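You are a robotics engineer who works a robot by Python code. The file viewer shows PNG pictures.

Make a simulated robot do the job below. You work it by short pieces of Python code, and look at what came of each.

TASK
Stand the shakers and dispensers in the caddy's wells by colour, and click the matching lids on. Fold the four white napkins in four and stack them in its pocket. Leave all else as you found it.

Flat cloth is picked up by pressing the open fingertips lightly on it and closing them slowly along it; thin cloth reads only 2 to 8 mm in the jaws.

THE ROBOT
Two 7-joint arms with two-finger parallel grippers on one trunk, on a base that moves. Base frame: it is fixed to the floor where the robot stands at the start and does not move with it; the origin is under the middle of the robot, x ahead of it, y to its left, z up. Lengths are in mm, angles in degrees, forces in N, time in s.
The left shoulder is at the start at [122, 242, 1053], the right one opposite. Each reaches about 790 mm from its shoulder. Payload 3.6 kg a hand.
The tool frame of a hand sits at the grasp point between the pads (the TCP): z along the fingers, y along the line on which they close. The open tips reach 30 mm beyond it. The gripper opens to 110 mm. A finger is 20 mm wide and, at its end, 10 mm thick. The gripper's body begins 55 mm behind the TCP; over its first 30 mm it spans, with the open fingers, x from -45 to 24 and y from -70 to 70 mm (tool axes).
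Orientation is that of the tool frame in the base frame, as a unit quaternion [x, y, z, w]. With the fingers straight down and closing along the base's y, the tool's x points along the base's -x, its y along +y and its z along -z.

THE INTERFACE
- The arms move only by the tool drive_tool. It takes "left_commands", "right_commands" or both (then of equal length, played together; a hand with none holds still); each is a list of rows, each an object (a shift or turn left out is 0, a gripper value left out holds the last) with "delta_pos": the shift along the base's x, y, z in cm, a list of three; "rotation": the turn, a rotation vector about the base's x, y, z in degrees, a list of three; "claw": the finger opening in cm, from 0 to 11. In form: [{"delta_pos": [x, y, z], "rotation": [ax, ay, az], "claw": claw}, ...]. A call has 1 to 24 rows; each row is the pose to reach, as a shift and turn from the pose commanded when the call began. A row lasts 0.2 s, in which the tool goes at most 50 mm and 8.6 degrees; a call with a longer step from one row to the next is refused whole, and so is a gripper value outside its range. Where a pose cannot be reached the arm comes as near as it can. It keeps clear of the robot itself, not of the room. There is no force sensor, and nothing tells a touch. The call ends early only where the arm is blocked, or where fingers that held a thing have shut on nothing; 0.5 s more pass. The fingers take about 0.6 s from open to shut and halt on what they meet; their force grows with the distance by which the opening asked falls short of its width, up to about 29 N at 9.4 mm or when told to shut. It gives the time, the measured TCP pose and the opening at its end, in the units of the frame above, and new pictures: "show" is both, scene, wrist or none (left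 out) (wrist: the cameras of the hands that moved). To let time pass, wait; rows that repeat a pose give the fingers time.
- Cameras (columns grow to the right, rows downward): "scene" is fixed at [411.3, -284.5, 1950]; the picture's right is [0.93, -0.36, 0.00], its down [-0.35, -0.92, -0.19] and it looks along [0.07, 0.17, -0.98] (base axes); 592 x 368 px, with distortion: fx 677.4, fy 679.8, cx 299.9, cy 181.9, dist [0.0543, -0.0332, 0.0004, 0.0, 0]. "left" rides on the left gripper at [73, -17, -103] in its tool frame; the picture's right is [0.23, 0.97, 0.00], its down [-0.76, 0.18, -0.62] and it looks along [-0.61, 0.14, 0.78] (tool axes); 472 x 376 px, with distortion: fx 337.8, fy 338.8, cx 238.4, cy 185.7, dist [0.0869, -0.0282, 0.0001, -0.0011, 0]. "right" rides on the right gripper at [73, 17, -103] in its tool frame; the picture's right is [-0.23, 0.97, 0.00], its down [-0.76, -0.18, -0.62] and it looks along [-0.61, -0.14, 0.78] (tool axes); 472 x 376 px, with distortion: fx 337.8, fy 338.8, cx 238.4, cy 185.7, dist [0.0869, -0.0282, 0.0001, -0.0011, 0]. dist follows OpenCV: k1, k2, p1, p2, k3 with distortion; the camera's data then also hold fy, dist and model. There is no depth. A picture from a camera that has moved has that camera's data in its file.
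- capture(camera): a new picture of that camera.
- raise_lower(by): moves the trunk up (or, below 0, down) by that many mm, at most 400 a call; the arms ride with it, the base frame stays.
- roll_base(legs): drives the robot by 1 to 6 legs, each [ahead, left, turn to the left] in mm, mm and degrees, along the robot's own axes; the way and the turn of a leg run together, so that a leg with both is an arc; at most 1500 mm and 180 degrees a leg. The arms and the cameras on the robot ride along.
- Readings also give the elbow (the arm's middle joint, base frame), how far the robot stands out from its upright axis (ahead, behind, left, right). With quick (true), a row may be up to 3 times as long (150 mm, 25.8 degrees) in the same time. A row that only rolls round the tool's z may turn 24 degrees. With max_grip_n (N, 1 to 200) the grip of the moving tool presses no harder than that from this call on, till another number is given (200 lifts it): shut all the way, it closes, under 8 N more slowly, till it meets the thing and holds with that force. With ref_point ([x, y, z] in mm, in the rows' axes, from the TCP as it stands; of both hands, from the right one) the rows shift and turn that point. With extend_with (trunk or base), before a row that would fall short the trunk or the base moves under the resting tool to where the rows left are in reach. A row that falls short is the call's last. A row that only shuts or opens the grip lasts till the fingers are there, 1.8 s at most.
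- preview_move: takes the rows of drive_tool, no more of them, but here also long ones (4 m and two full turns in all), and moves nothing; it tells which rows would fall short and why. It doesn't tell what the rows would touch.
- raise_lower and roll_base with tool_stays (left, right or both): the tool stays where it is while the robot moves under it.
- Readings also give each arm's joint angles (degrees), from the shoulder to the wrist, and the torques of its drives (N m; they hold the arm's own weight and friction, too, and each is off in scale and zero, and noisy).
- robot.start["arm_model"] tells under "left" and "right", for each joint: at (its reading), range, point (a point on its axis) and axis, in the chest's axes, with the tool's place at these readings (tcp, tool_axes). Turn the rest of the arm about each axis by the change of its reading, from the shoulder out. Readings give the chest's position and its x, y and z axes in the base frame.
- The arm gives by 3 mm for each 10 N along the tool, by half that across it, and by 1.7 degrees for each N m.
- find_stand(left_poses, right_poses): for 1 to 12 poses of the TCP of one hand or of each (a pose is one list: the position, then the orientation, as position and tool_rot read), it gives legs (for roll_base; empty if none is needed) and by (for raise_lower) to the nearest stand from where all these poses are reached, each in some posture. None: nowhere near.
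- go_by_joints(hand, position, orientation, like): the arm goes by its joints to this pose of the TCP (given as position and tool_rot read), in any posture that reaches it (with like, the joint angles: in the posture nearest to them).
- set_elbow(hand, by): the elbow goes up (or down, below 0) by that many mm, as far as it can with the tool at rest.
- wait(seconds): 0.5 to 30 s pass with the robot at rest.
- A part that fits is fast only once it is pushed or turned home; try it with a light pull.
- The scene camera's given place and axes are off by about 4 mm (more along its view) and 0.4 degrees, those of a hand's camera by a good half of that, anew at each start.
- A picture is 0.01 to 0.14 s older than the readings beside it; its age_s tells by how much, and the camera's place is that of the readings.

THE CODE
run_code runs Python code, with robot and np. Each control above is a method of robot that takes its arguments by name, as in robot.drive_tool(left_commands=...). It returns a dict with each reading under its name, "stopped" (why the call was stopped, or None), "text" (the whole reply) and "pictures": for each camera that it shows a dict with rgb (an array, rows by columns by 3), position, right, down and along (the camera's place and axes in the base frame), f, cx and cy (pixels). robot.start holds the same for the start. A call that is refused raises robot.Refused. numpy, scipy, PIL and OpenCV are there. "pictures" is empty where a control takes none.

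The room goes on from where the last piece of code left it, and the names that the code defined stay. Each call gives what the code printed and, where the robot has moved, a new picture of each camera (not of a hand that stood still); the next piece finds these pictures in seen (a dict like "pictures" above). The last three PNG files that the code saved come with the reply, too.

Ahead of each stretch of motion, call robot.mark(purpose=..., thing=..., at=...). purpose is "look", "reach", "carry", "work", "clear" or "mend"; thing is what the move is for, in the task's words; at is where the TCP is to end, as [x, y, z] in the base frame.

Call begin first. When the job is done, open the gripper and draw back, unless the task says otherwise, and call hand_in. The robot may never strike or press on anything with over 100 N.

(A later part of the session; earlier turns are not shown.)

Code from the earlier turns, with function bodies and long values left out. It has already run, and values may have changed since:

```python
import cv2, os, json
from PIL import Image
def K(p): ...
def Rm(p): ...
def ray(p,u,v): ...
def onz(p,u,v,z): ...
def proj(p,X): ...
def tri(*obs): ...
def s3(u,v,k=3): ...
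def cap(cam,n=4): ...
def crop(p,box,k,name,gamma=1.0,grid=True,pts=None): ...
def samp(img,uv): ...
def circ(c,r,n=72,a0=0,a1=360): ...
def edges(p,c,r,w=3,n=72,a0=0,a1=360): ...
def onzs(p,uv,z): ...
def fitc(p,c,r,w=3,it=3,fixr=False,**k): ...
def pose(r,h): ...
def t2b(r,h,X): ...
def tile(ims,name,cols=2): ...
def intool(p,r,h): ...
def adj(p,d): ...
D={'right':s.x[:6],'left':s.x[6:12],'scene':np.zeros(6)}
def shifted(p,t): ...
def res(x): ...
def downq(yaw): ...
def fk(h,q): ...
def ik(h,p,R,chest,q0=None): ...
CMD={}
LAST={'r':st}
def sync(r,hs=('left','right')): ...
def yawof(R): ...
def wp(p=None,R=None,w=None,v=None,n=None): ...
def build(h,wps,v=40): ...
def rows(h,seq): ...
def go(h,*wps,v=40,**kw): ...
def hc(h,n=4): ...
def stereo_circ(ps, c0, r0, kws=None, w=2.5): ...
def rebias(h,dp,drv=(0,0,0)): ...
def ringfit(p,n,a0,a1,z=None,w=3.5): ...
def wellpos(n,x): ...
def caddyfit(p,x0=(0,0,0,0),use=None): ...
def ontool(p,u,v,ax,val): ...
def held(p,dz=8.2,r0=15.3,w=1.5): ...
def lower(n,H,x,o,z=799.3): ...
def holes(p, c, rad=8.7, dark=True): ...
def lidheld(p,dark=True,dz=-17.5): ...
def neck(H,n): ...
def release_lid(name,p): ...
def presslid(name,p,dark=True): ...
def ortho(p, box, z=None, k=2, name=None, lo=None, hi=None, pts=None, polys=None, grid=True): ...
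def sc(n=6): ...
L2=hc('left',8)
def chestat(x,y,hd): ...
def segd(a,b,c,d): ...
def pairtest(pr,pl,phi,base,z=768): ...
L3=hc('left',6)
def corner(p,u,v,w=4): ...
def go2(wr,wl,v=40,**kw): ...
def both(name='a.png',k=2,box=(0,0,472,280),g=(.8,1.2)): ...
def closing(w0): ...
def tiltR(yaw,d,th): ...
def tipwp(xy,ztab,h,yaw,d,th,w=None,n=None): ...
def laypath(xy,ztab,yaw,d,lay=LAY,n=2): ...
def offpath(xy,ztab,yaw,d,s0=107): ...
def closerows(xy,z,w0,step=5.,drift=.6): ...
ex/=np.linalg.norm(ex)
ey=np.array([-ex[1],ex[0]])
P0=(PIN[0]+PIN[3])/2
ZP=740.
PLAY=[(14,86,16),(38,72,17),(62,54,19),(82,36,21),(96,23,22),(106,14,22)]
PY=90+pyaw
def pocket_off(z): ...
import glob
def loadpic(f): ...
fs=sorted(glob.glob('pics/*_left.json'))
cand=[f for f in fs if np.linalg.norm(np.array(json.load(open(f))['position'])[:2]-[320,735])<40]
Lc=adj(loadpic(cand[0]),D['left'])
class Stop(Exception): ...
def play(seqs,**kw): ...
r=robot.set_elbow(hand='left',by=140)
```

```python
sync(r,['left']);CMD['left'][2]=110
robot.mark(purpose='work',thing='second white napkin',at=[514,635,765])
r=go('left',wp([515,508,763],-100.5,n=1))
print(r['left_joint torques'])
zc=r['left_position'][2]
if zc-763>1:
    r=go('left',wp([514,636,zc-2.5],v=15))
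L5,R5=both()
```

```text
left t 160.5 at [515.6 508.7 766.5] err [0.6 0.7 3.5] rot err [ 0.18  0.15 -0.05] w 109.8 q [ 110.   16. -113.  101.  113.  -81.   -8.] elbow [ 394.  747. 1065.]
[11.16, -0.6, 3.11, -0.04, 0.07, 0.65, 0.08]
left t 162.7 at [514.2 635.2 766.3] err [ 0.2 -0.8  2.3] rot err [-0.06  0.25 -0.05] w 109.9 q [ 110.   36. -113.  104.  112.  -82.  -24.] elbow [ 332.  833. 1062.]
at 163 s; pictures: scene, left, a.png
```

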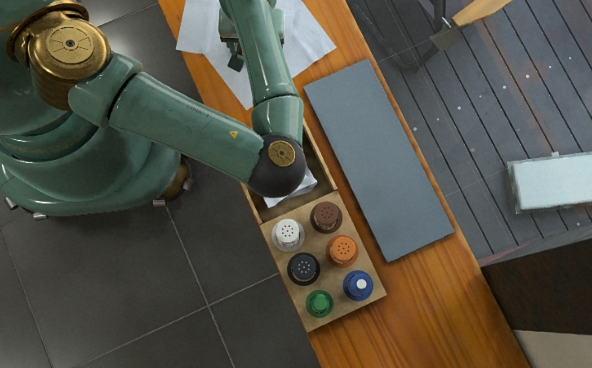

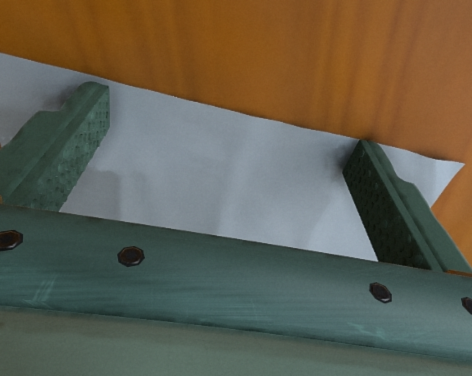

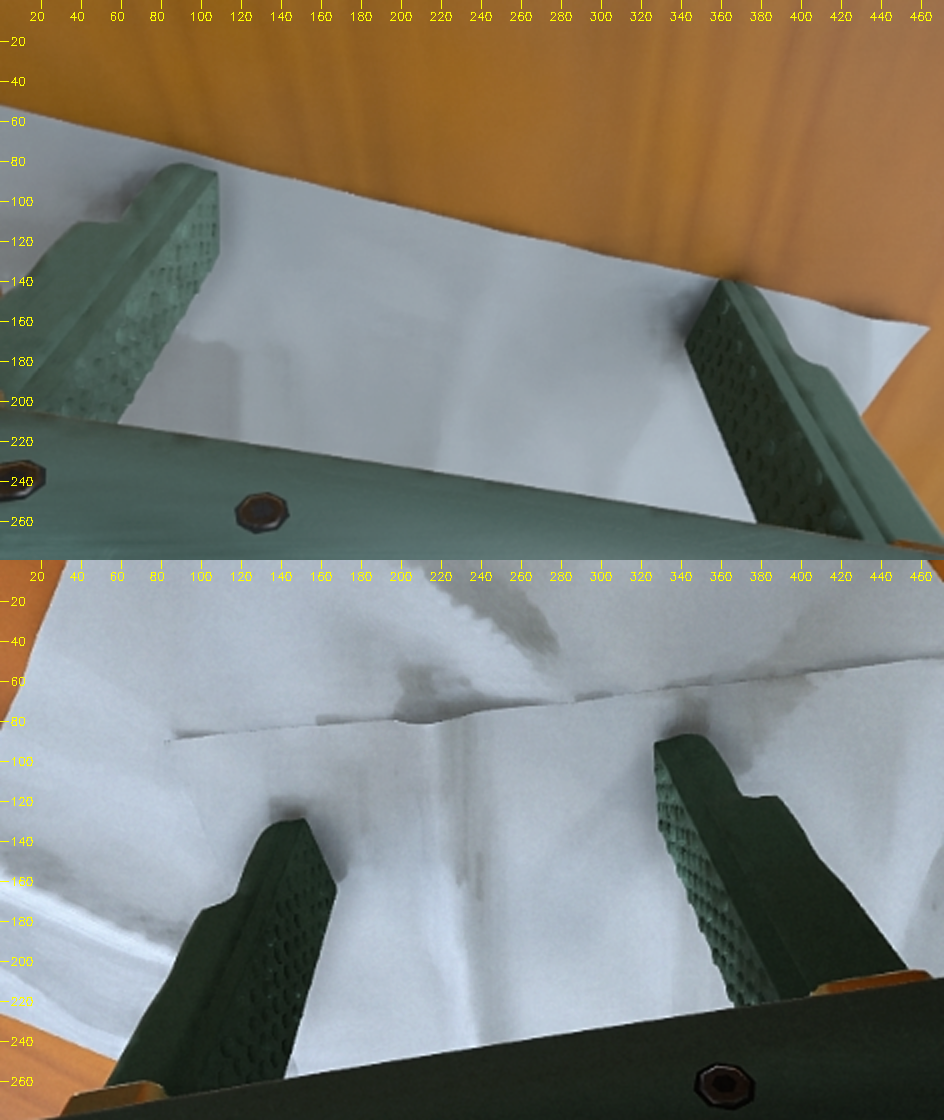

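```python
c4=onz(L5,464,162,737)[:2];e0=onz(L5,0,52,737)[:2];uC=(c4-e0)/np.linalg.norm(c4-e0);vC=np.array([-uC[1],uC[0]])
cC=c4-105*uC-105.5*vC;print(c4,uC,cC)
phi=np.degrees(np.arctan2(vC[1],vC[0]))
pr=cC-70*vC;pl=cC+70*vC
robot.mark(purpose='reach',thing='second white napkin',at=[*pr,768])
a=build('right',[wp([510,204,800],n=1),wp([508,250,850],70,60),wp([*pr,860],phi,42)])
b=build('left',[wp([514,636,800],n=1),wp([*pl,860],phi-180,42)])
n=max(len(a),len(b));a+=[a[-1]]*(n-len(a));b+=[b[-1]]*(n-len(b))
pv=robot.preview_move(right_commands=rows('right',a),left_commands=rows('left',b));print(n,pv['text'])
def sq(c,u,h=105.5):
    v=np.array([-u[1],u[0]]);return [c+h*(i*u+j*v) for i,j in((1,1),(1,-1),(-1,-1),(-1,1))]
if 'every row' in pv['text']:
    r=play({'right':a,'left':b})
    L4,R4=both('b.png')
    B=(360,680,380,700)
    tile([ortho(L4,B,z=737,lo=30,hi=230,polys=[sq(cC,uC)]),ortho(R4,B,z=738,lo=30,hi=255,polys=[sq(cC,uC)])],'a.png')
```

```text
[620.81 624.01] [ 0.98 -0.2 ] [496.6  541.98]
9 every row is in reach
right t 165.1 at [482.3 474.3 862.8] err [-0.12  0.87  2.8 ] rot err [ 0.37  0.45 -0.16] w 42.4 q [ 105.   11.  -89.  105.  125. -110.   66.] elbow [ 548.  191. 1049.]
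left t 165.1 at [511.  610.3 859.5] err [ 0.21 -0.23 -0.5 ] rot err [ 0.09  0.07 -0.07] w 42.3 q [ 123.   34. -111.  109.  126.  -89.  -20.] elbow [ 330.  825. 1122.]
at 165 s; pictures: scene, right, left, b.png, a.png
```

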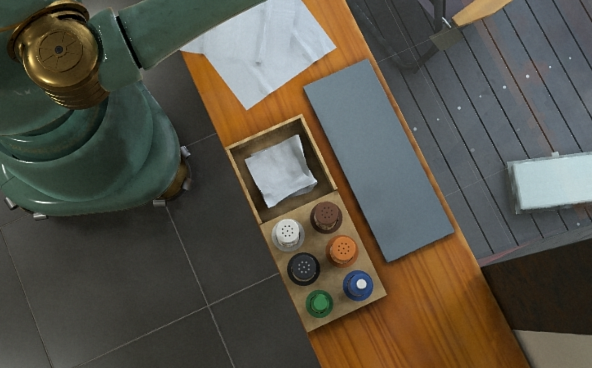

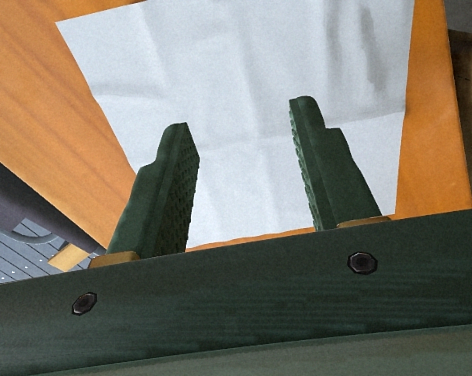

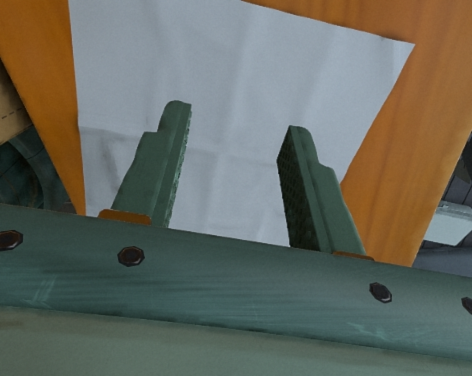

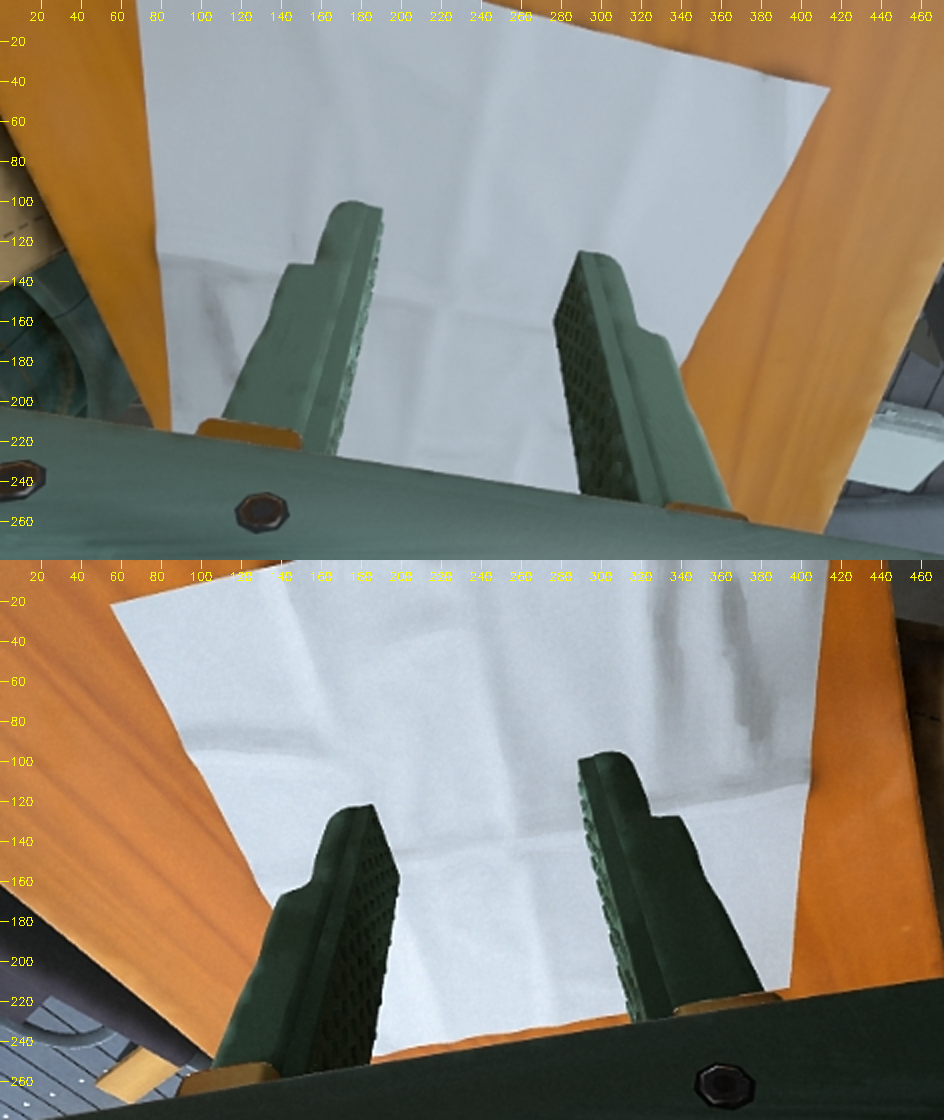

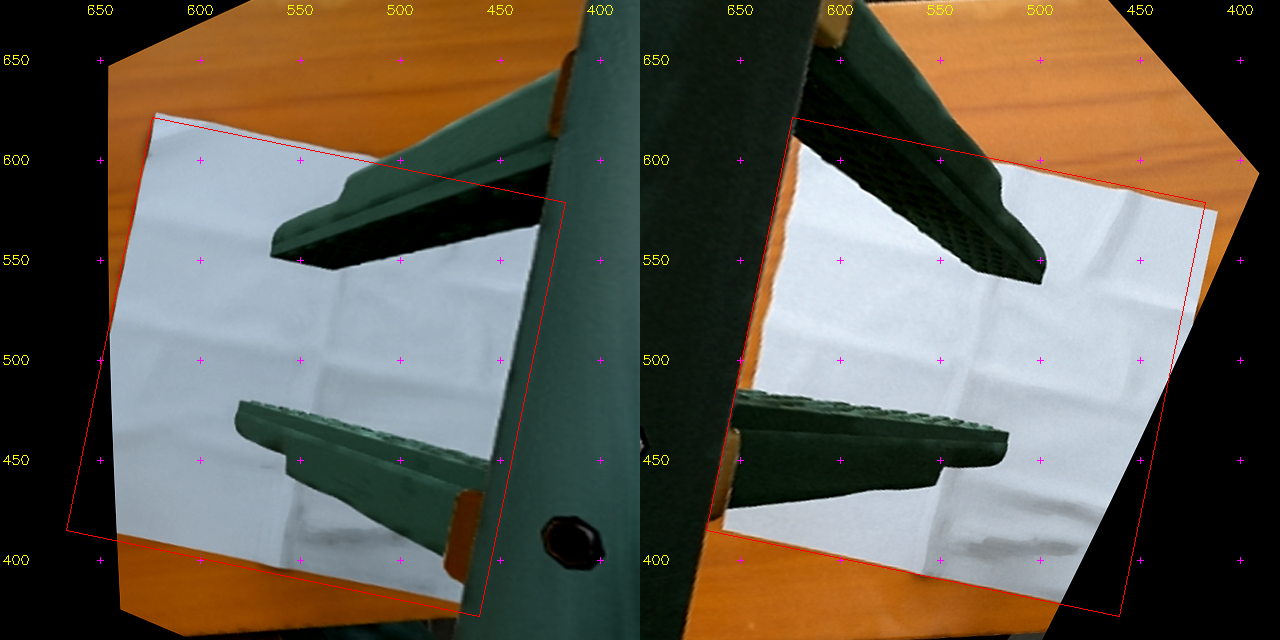

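```python
rebias('right',[0,.6,2.7],[.3,.35,0])
pr=cC-70*vC-1*uC-5*vC;pl=cC+70*vC+2.8*uC
def touch2(pr,pl,zr,zl):
    r=go2([wp([*pr,778],n=3),wp([*pr,zr],n=2)],[wp([*pl,778],n=3),wp([*pl,zl],n=2)])
    g=(r['right_position'][2]-zr,r['left_position'][2]-zl);print('give',g);return r,g
def shut(xy,z,w0):
    return [wp([*xy,z],w=float(w0*.66),n=1),wp(w=float(w0*.33),n=1),wp(w=0,n=1)]
r,g=touch2(pr,pl,764.2,763.7)
if min(g)>1.2 and max(g)<6:
    robot.mark(purpose='work',thing='second white napkin',at=[*pr,767])
    ZR=r['right_position'][2]-30.5;ZL=r['left_position'][2]-30.5
    r=go2(shut(pr,ZR+28.3,42),shut(pl,ZL+28.3,42))
L5,R5=both()
```

```text
right t 166.6 at [480.  468.5 766.6] err [-0.42 -0.24  2.4 ] rot err [ 0.09 -0.47 -0.08] w 42.4 q [  92.   12.  -93.  104.  108. -106.   63.] elbow [539. 184. 976.]
left t 166.6 at [513.5 610.  766.4] err [-0.03  0.04  2.7 ] rot err [ 0.34  0.13 -0.07] w 42.4 q [ 111.   32. -114.  105.  111.  -82.  -21.] elbow [ 346.  819. 1063.]
give (2.3999999999999773, 2.699999999999932)
right t 168.4 at [480.2 468.9 766.6] err [-0.22  0.16  2.2 ] rot err [-0.05 -0.29 -0.  ] w 1.8 q [  92.   12.  -93.  104.  108. -106.   63.] elbow [539. 185. 976.]
left t 168.4 at [513.6 609.2 766.3] err [ 0.07 -0.76  2.1 ] rot err [ 0.09  0.07 -0.07] w 1.8 q [ 111.   32. -113.  105.  111.  -81.  -21.] elbow [ 346.  819. 1063.]
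at 169 s; pictures: scene, right, left, a.png
```

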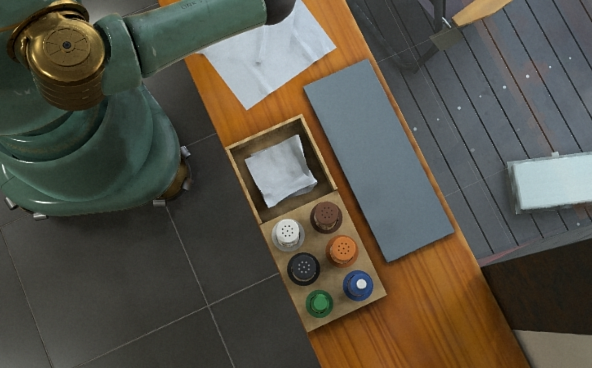

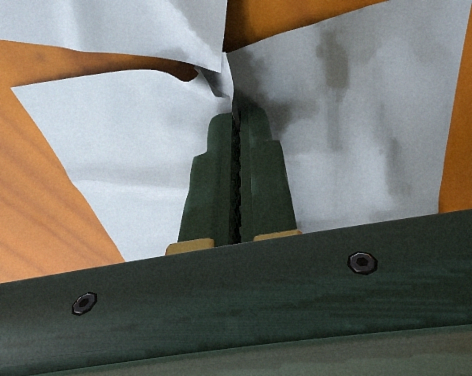

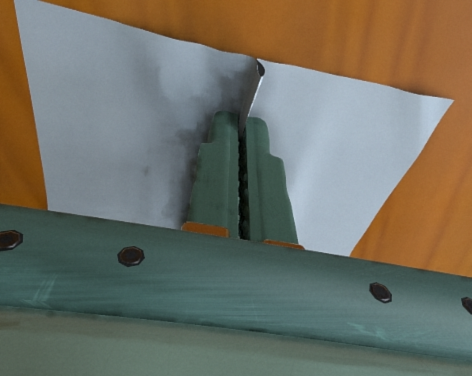

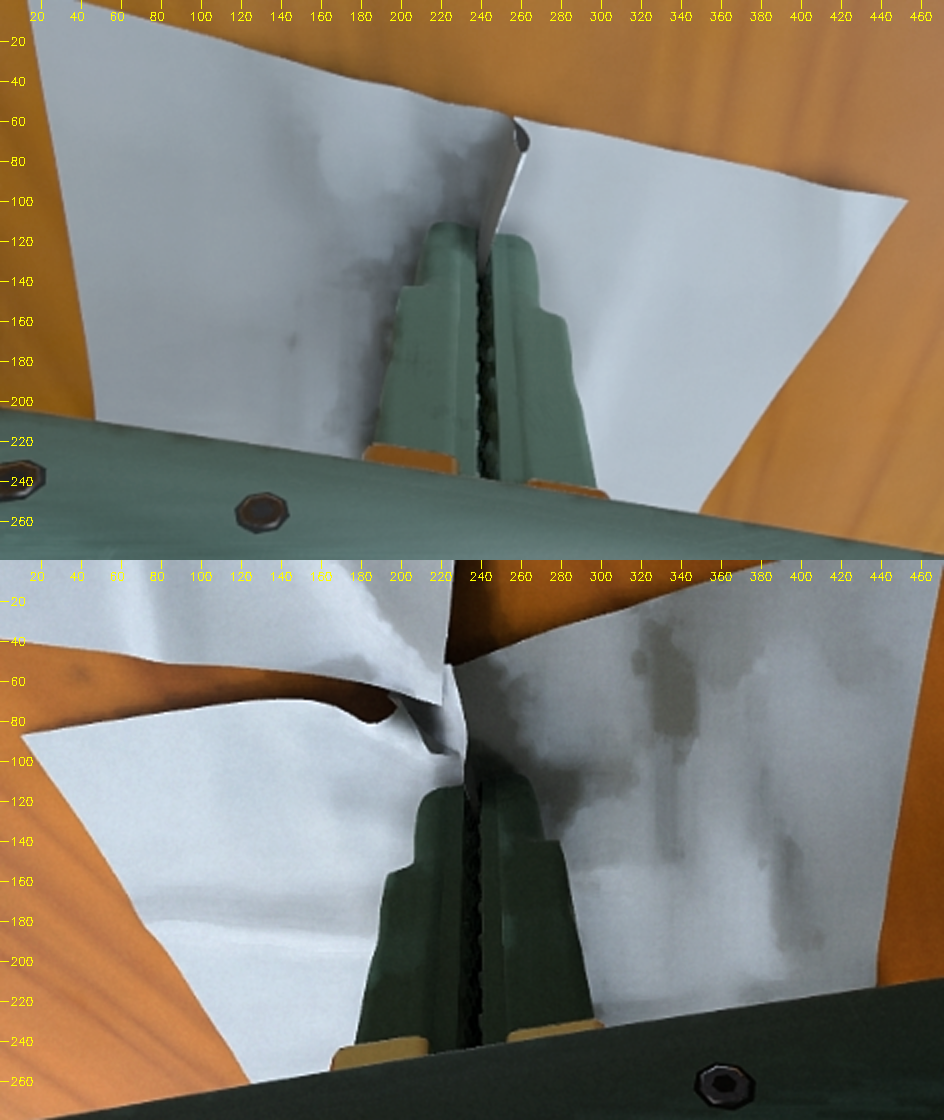

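```python
sr0=pr+15*vC-58*uC;sl0=pl+15*vC-58*uC;d=uC
a=build('right',[wp([*(pr+16*vC),ZR+38],n=2),wp([*(pr+16*vC-15*uC),ZR+75],n=2),wp([*sr0,ZR+132],n=4)]+laypath(sr0,ZR,phi,d))
b=build('left',[wp([*(pl+16*vC),ZL+38],n=2),wp([*(pl+16*vC-15*uC),ZL+75],n=2),wp([*sl0,ZL+132],n=4)]+laypath(sl0,ZL,phi-180,d))
pv=robot.preview_move(right_commands=rows('right',a),left_commands=rows('left',b));print(pv['text'])
if 'every row' in pv['text']:
    r=play({'right':a[:8],'left':b[:8]})
    L5,R5=both()
```

```text
every row is in reach
right t 170.6 at [426.3 494.9 868.2] err [-0.37 -0.28  0.1 ] rot err [-0.14 -0.37 -0.24] w 1.8 q [ 108.    4.  -91.  108.  126. -108.   76.] elbow [ 540.  228. 1063.]
left t 170.6 at [459.6 637.  867.4] err [-0.18  0.6  -0.5 ] rot err [-0.07  0.09 -0.07] w 1.8 q [ 127.   44. -113.  121.  125.  -89.  -17.] elbow [ 288.  859. 1128.]
at 171 s; pictures: scene, right, left, a.png
```

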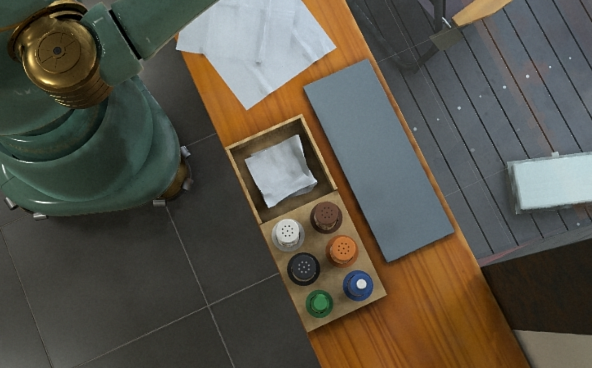

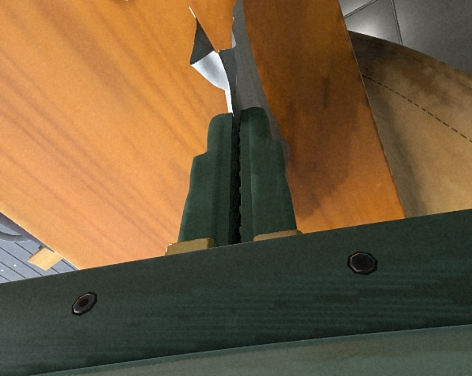

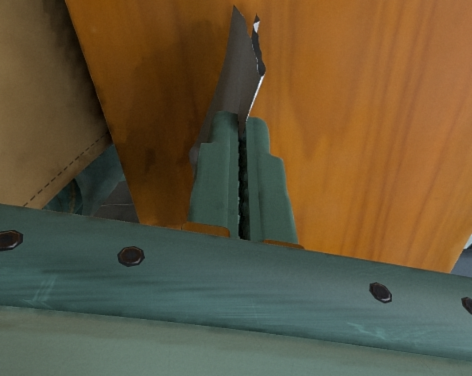

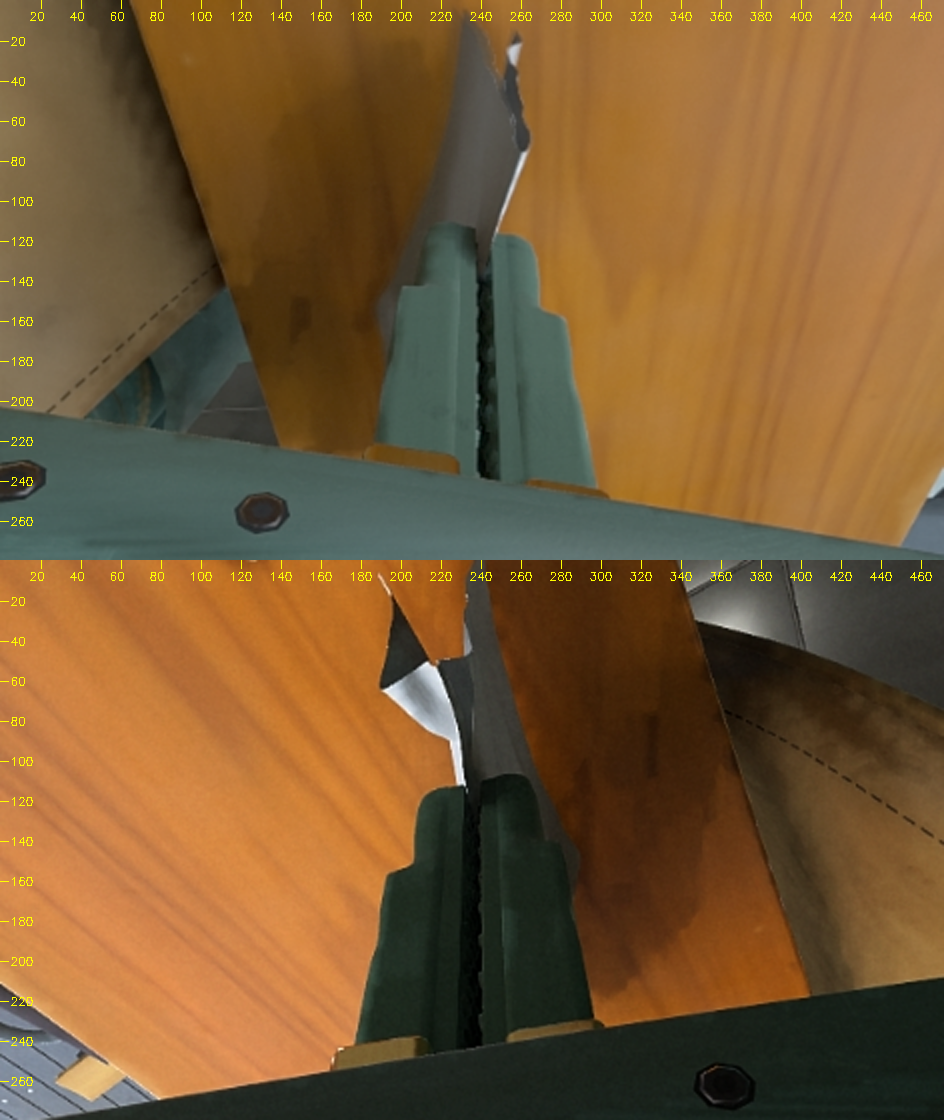

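```python
r=play({'right':a[8:],'left':b[8:]})
L5,R5=both('b.png')
robot.mark(purpose='clear',thing='second white napkin',at=[535,470,866])
r=go2(offpath(sr0,ZR,phi,d),offpath(sl0,ZL,phi-180,d))
L5,R5=both('c.png')
B=(400,660,380,700)
tile([ortho(L5,B,z=739,lo=30,hi=230),ortho(R5,B,z=739,lo=30,hi=255)],'a.png')
```

```text
right t 174.1 at [545.3 469.9 776.3] err [-0.83 -0.56  0.22] rot err [ 0.27 -0.37 -0.32] w 1.8 q [  87.   13.  -80.   74.  136. -111.   32.] elbow [533. 180. 955.]
left t 174.1 at [579.1 611.6 776.1] err [-0.14 -0.08  0.22] rot err [-0.04 -0.24  0.01] w 1.8 q [ 105.    5. -116.   49.  156. -122.  -34.] elbow [ 415.  690. 1034.]
right t 176.6 at [536.8 472.1 865.3] err [ 0.46 -0.38 -0.8 ] rot err [ 0.14 -0.18 -0.24] w 41.9 q [ 105.   13.  -88.   97.  125. -112.   57.] elbow [ 549.  182. 1047.]
left t 176.6 at [569.5 613.7 865.3] err [ 0.05 -0.   -0.6 ] rot err [ 0.16 -0.02 -0.  ] w 42.8 q [ 111.   30.  -96.   93.  126. -104.  -21.] elbow [ 355.  808. 1073.]
at 177 s; pictures: scene, right, left, b.png, c.png, a.png
```

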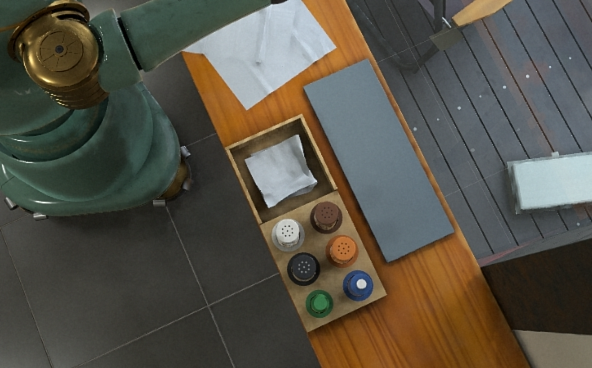

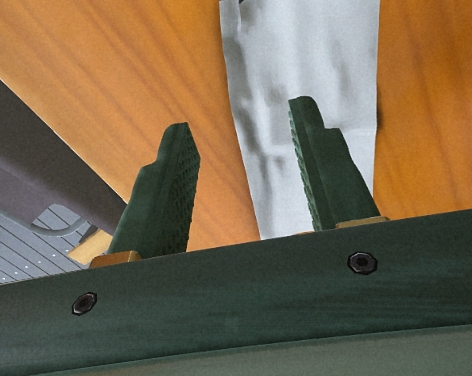

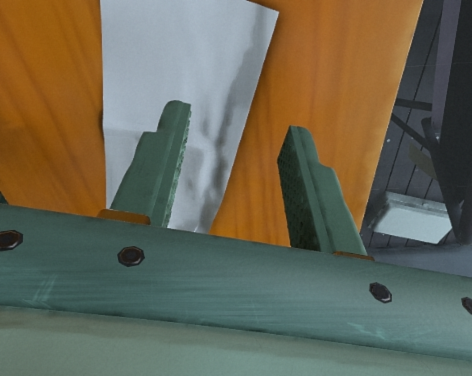

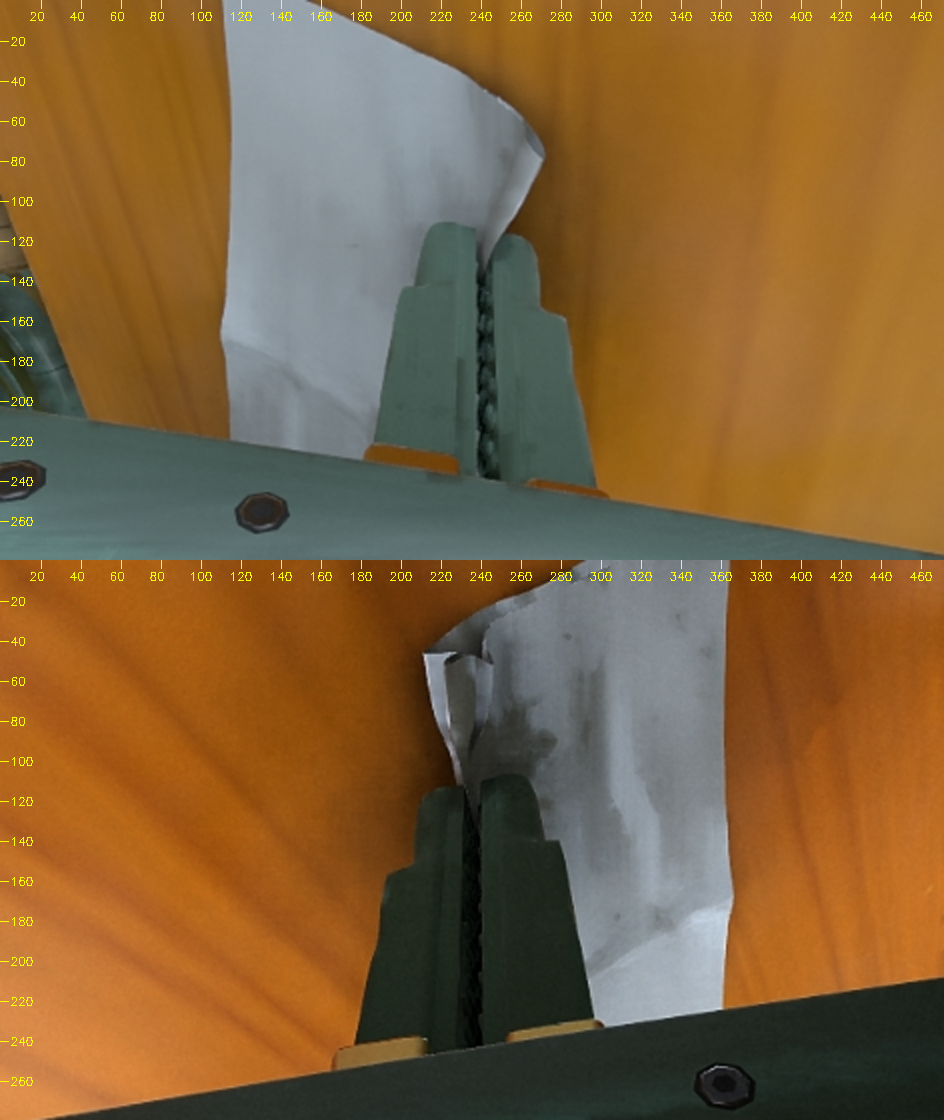

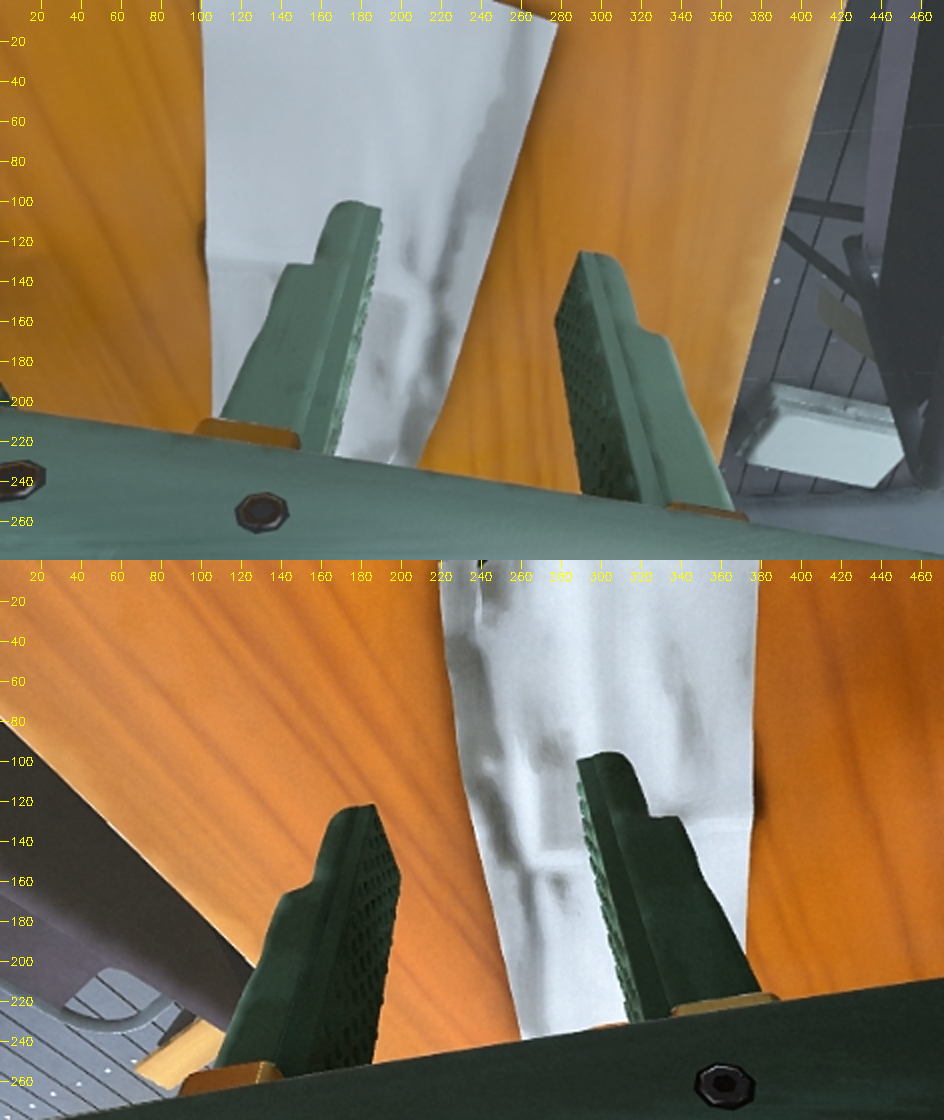

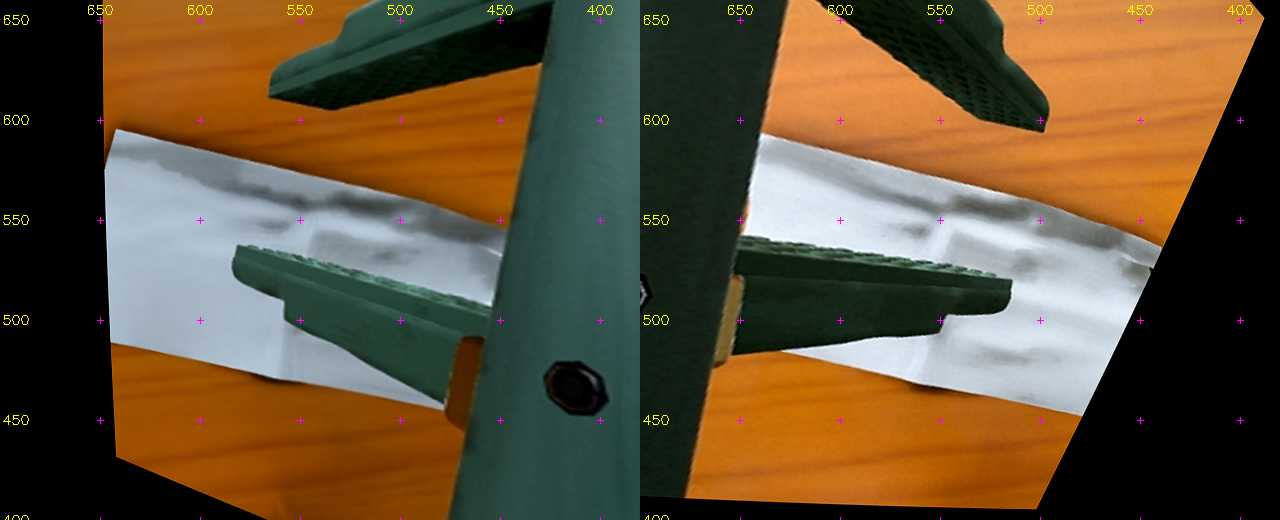

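```python
cS=np.array([519,547.]);yw=-13.
robot.mark(purpose='reach',thing='second white napkin',at=[*cS,767])
a=build('right',[wp([*cS,850],yw,46)]);b=build('left',[wp([560,725,895],-103,70,n=5)])
pv=robot.preview_move(right_commands=rows('right',a),left_commands=rows('left',b+[b[-1]]*(len(a)-len(b))));print(pv['text'])
if 'every row' in pv['text']:
    r=play({'right':a,'left':b})
    L5,R5=both('b.png')
    B=(400,660,380,700)
    tile([ortho(L5,B,z=739,lo=30,hi=230),ortho(R5,B,z=739,lo=30,hi=255,pts=[cS])],'a.png')
```

```text
every row is in reach
right t 179.4 at [519.  546.7 849.6] err [ 0.  -0.3 -0.4] rot err [-0.34  0.04  0.14] w 44.8 q [ 115.   -3. -103.   82.  129.  -94.  138.] elbow [ 525.  263. 1095.]
left t 179.4 at [560.4 725.  894.1] err [ 0.4  0.  -0.9] rot err [ 0.16 -0.02  0.02] w 69.9 q [ 112.   43.  -93.   91.  130. -111.  -34.] elbow [ 303.  858. 1079.]
at 179 s; pictures: scene, right, left, b.png, a.png
```

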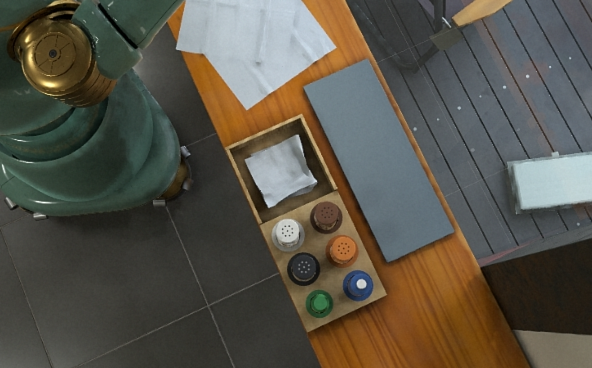

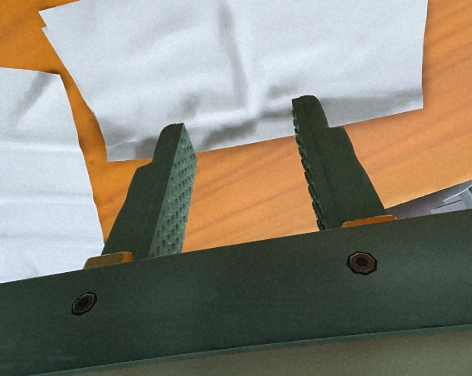

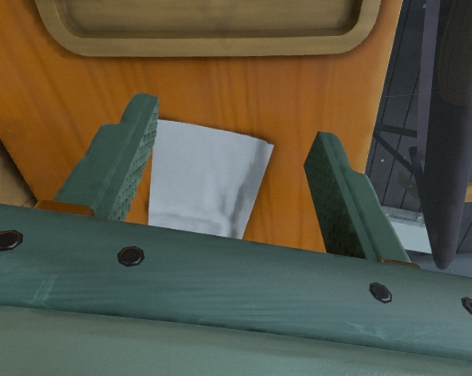

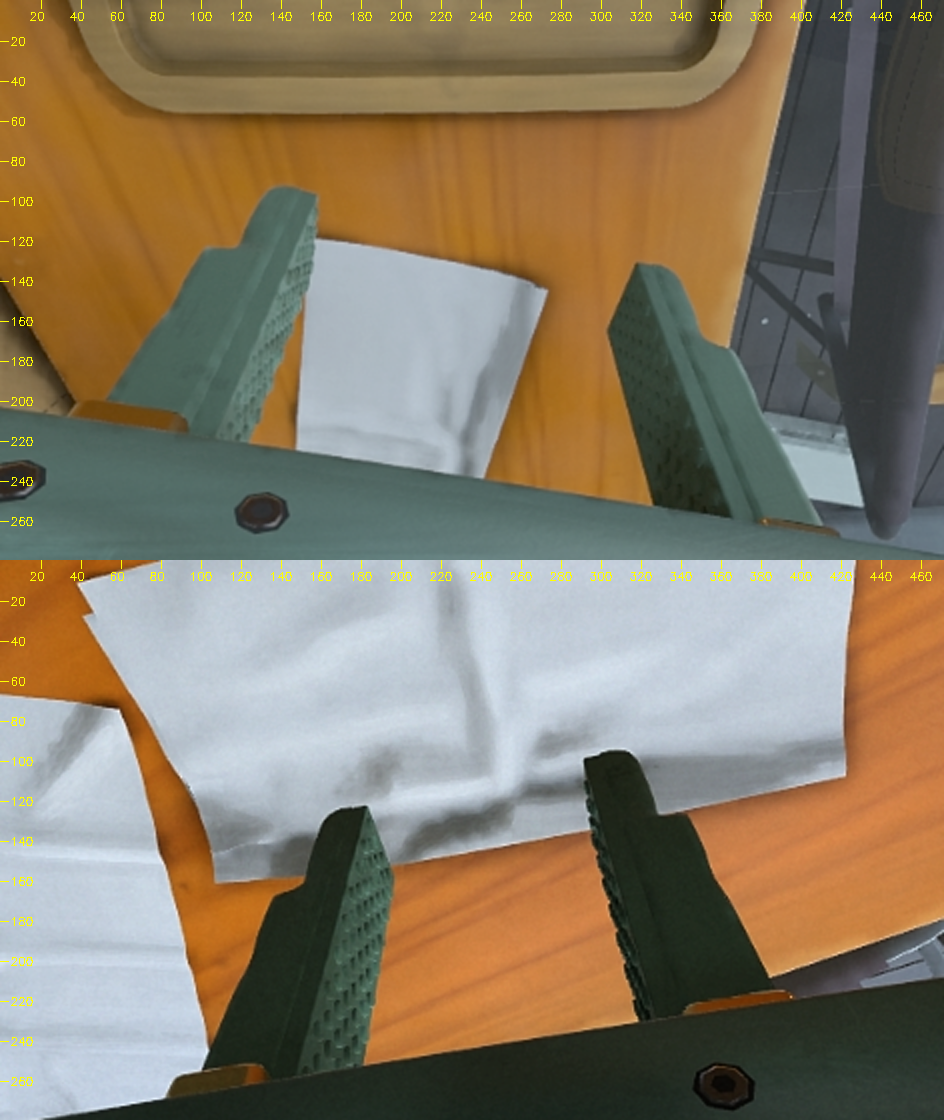

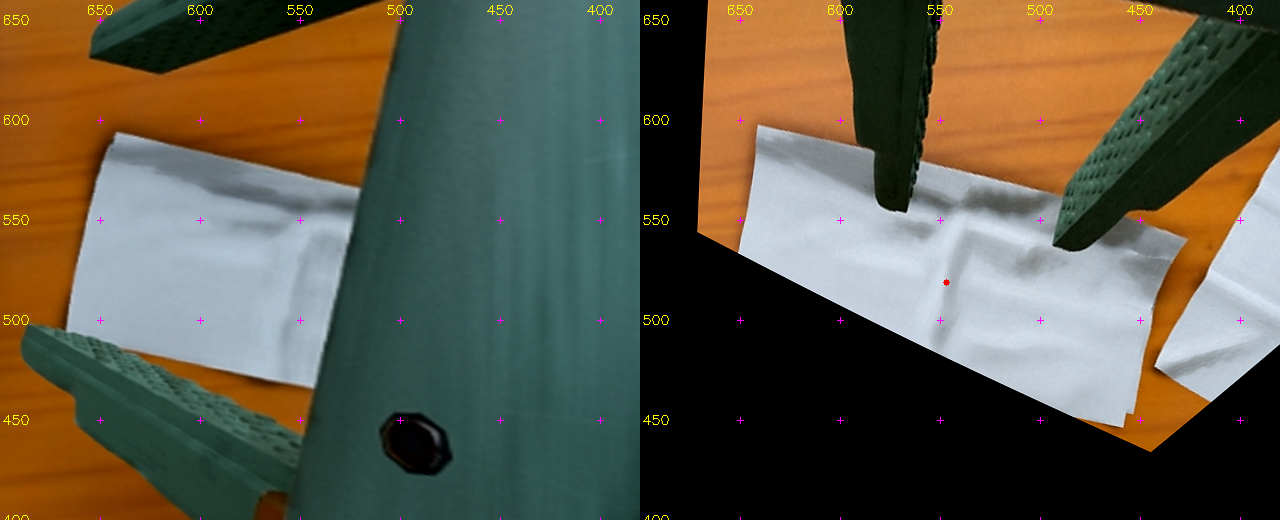

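```python
cS=np.array([524.,546.])
def pinch1(cS,name,z0=764.,w0=46):
    r=go('right',wp([*cS,778],n=3),wp([*cS,z0],n=2))
    zc=r['right_position'][2];print('give',zc-z0)
    assert 1.2<zc-z0<6.5
    robot.mark(purpose='work',thing=name,at=[*cS,zc])
    r=go('right',wp([*cS,zc-2.6],w=w0*.75,n=1),wp(w=w0*.5,n=1),wp(w=w0*.27,n=1),wp(w=0,n=1))
    return r
r=pinch1(cS,'second white napkin')
Ra_=hc('right')
if r['right_width']>1:
    r=go('right',wp([*cS,790],n=2),wp([*cS,880],n=4))
L5,R5=both();crop(Ra_,(0,0,472,280),2,'b.png',1.1);
```

```text
right t 180.9 at [523.9 546.2 765.9] err [-0.1  0.2  1.9] rot err [0.13 0.1  0.14] w 44.7 q [ 105.   -4. -107.   78.  118.  -86.  134.] elbow [ 525.  269. 1040.]
give 1.8999999999999773
right t 183.0 at [524.3 546.6 765.8] err [0.3 0.6 2.5] rot err [ 0.    0.   -0.21] w 2.1 q [ 105.   -4. -107.   78.  118.  -87.  134.] elbow [ 525.  269. 1040.]
right t 184.8 at [523.8 546.2 879.9] err [-0.2  0.2 -0.1] rot err [-0.46  0.05 -0.1 ] w 2.1 q [ 119.   -2. -102.   81.  133.  -96.  138.] elbow [ 522.  261. 1114.]
at 185 s; pictures: scene, right, a.png, b.png
```

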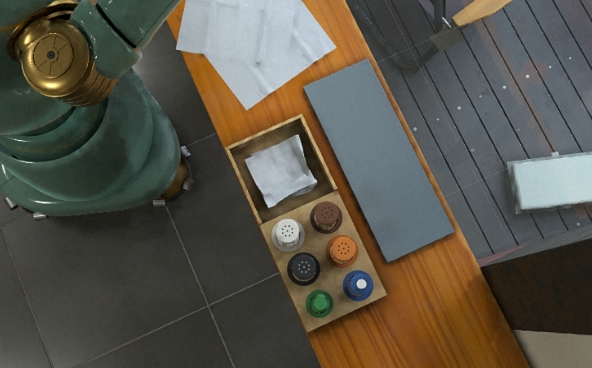

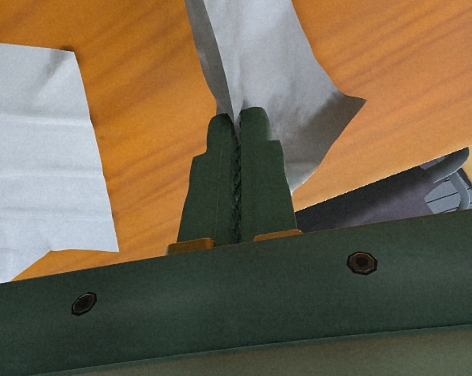

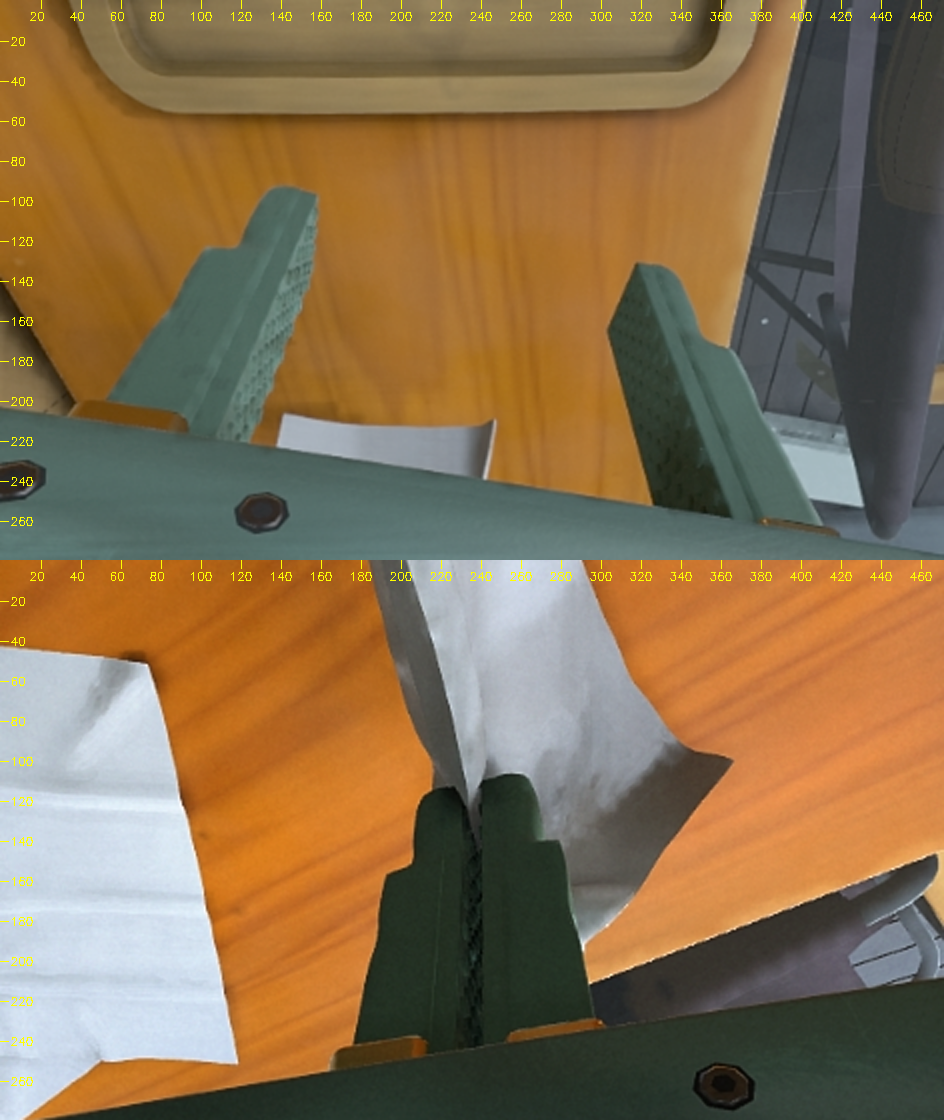

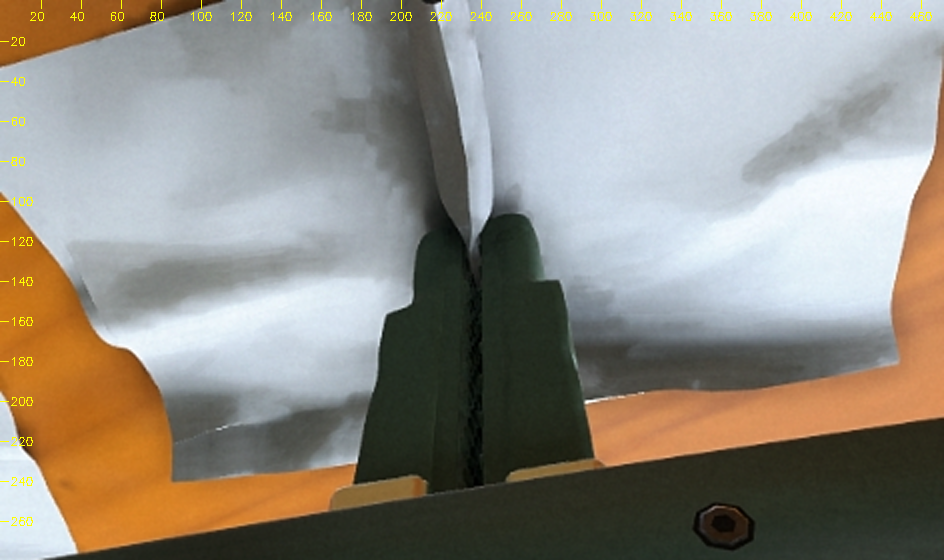

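```python
def carry_to_pocket(name,way,z,dy=0,s0=6):
    Q=P0+dy*ey
    car=way+[tipwp(Q+14*ex,z,126,PY,ex,16),tipwp(Q+s0*ex,z,106,PY,ex,16)]
    a=build('right',car);a2=build('right',car+laypath(Q,z,PY,ex,PLAY,n=1)[1::2])
    pv=robot.preview_move(right_commands=rows('right',a2[-24:]));print(len(a),pv['text'])
    assert 'every row' in pv['text']
    robot.mark(purpose='carry',thing=name,at=list(a2[-1][0]))
    r=play({'right':a});return Q
Q=carry_to_pocket('second white napkin',[wp([526,470,910],3),wp([524,150,915],tiltR(68,ex,6),v=48),wp([490,20,915],tiltR(88,ex,13))],ZP+7,dy=5)
R5=hc('right');S5=sc()
crop(R5,(0,0,472,280),2,'a.png',.8);crop(S5,(190,80,370,250),5,'b.png',.9);
```

```text
19 every row is in reach
right t 189.4 at [416.5 -37.5 881.5] err [-0.26 -0.38 -0.34] rot err [ 0.12 -0.14 -0.4 ] w 2.1 q [  98.  115.  -82.  134.  146. -127.  -14.] elbow [ 212. -169. 1073.]
at 191 s; pictures: scene, right, a.png, b.png
```

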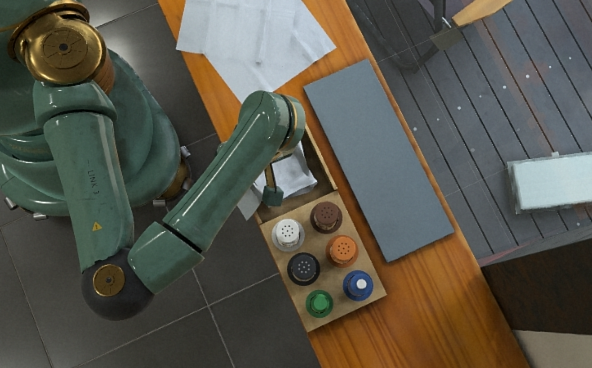

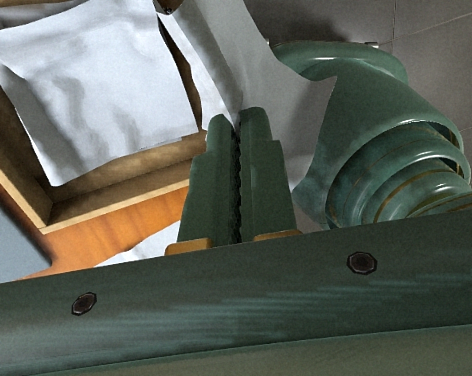

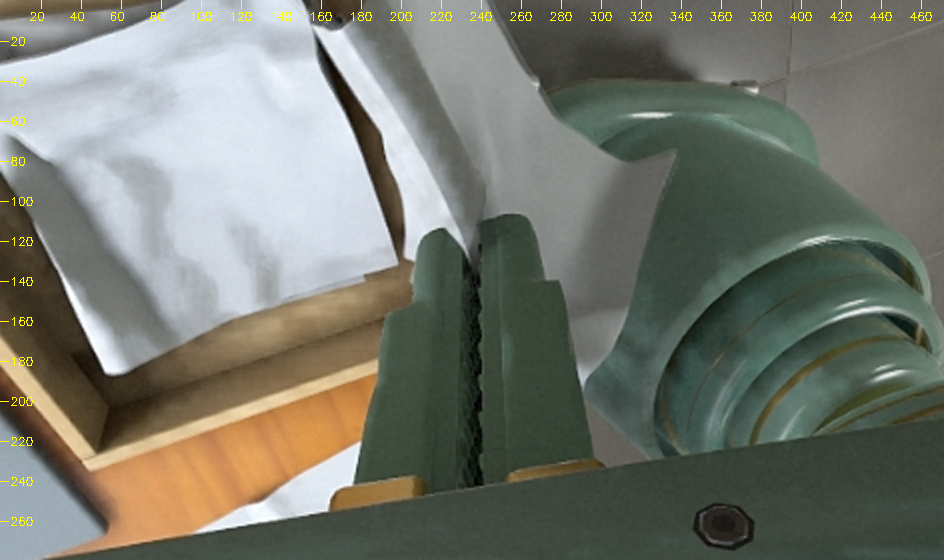

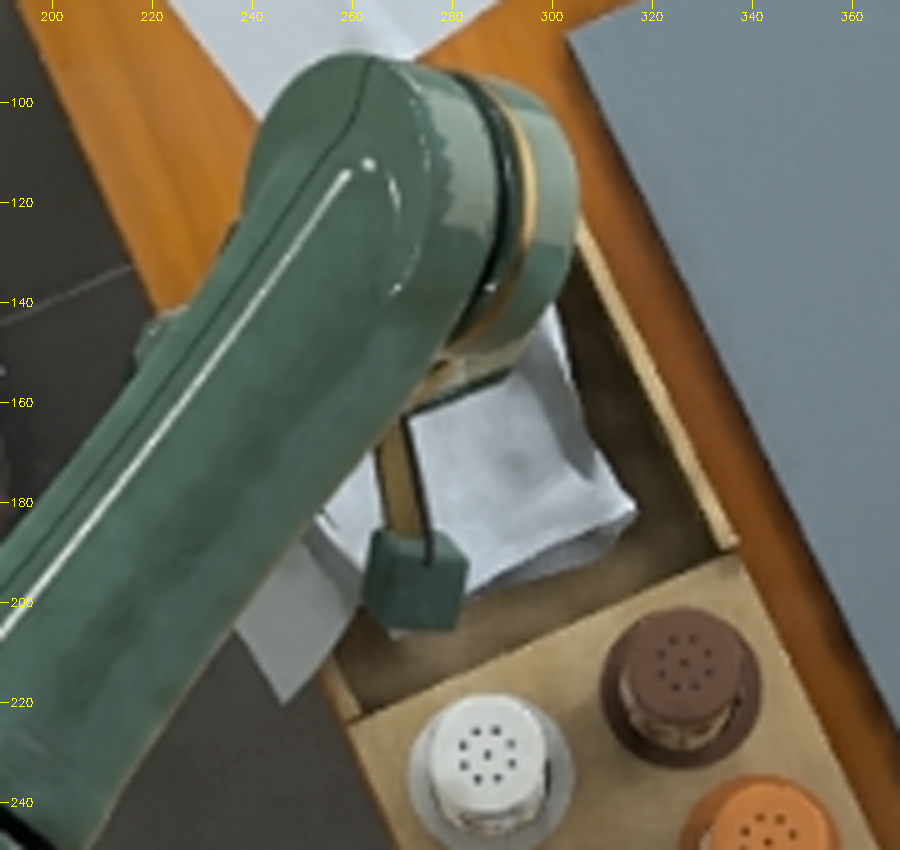

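```python
print('crease corner',tri((R5,56,186),(S5,299.5,140)))
r=go('right',*laypath(Q,ZP+7,PY,ex,PLAY,n=2))
R5=hc('right');S5=sc()
crop(R5,(0,0,472,280),3,'a.png',.9);crop(S5,(190,80,370,250),5,'b.png',.9);
```

```text
crease corner (array([517.6,   0.1, 783.9]), [3.4, 3.4])
right t 193.3 at [519.6 -30.  788.5] err [ 0.14 -0.32 -0.32] rot err [ 0.2  -0.04 -0.14] w 2.1 q [  94.   91.  -94.  108.  133. -114.  -24.] elbow [ 343. -153. 1047.]
at 193 s; pictures: scene, right, a.png, b.png
```

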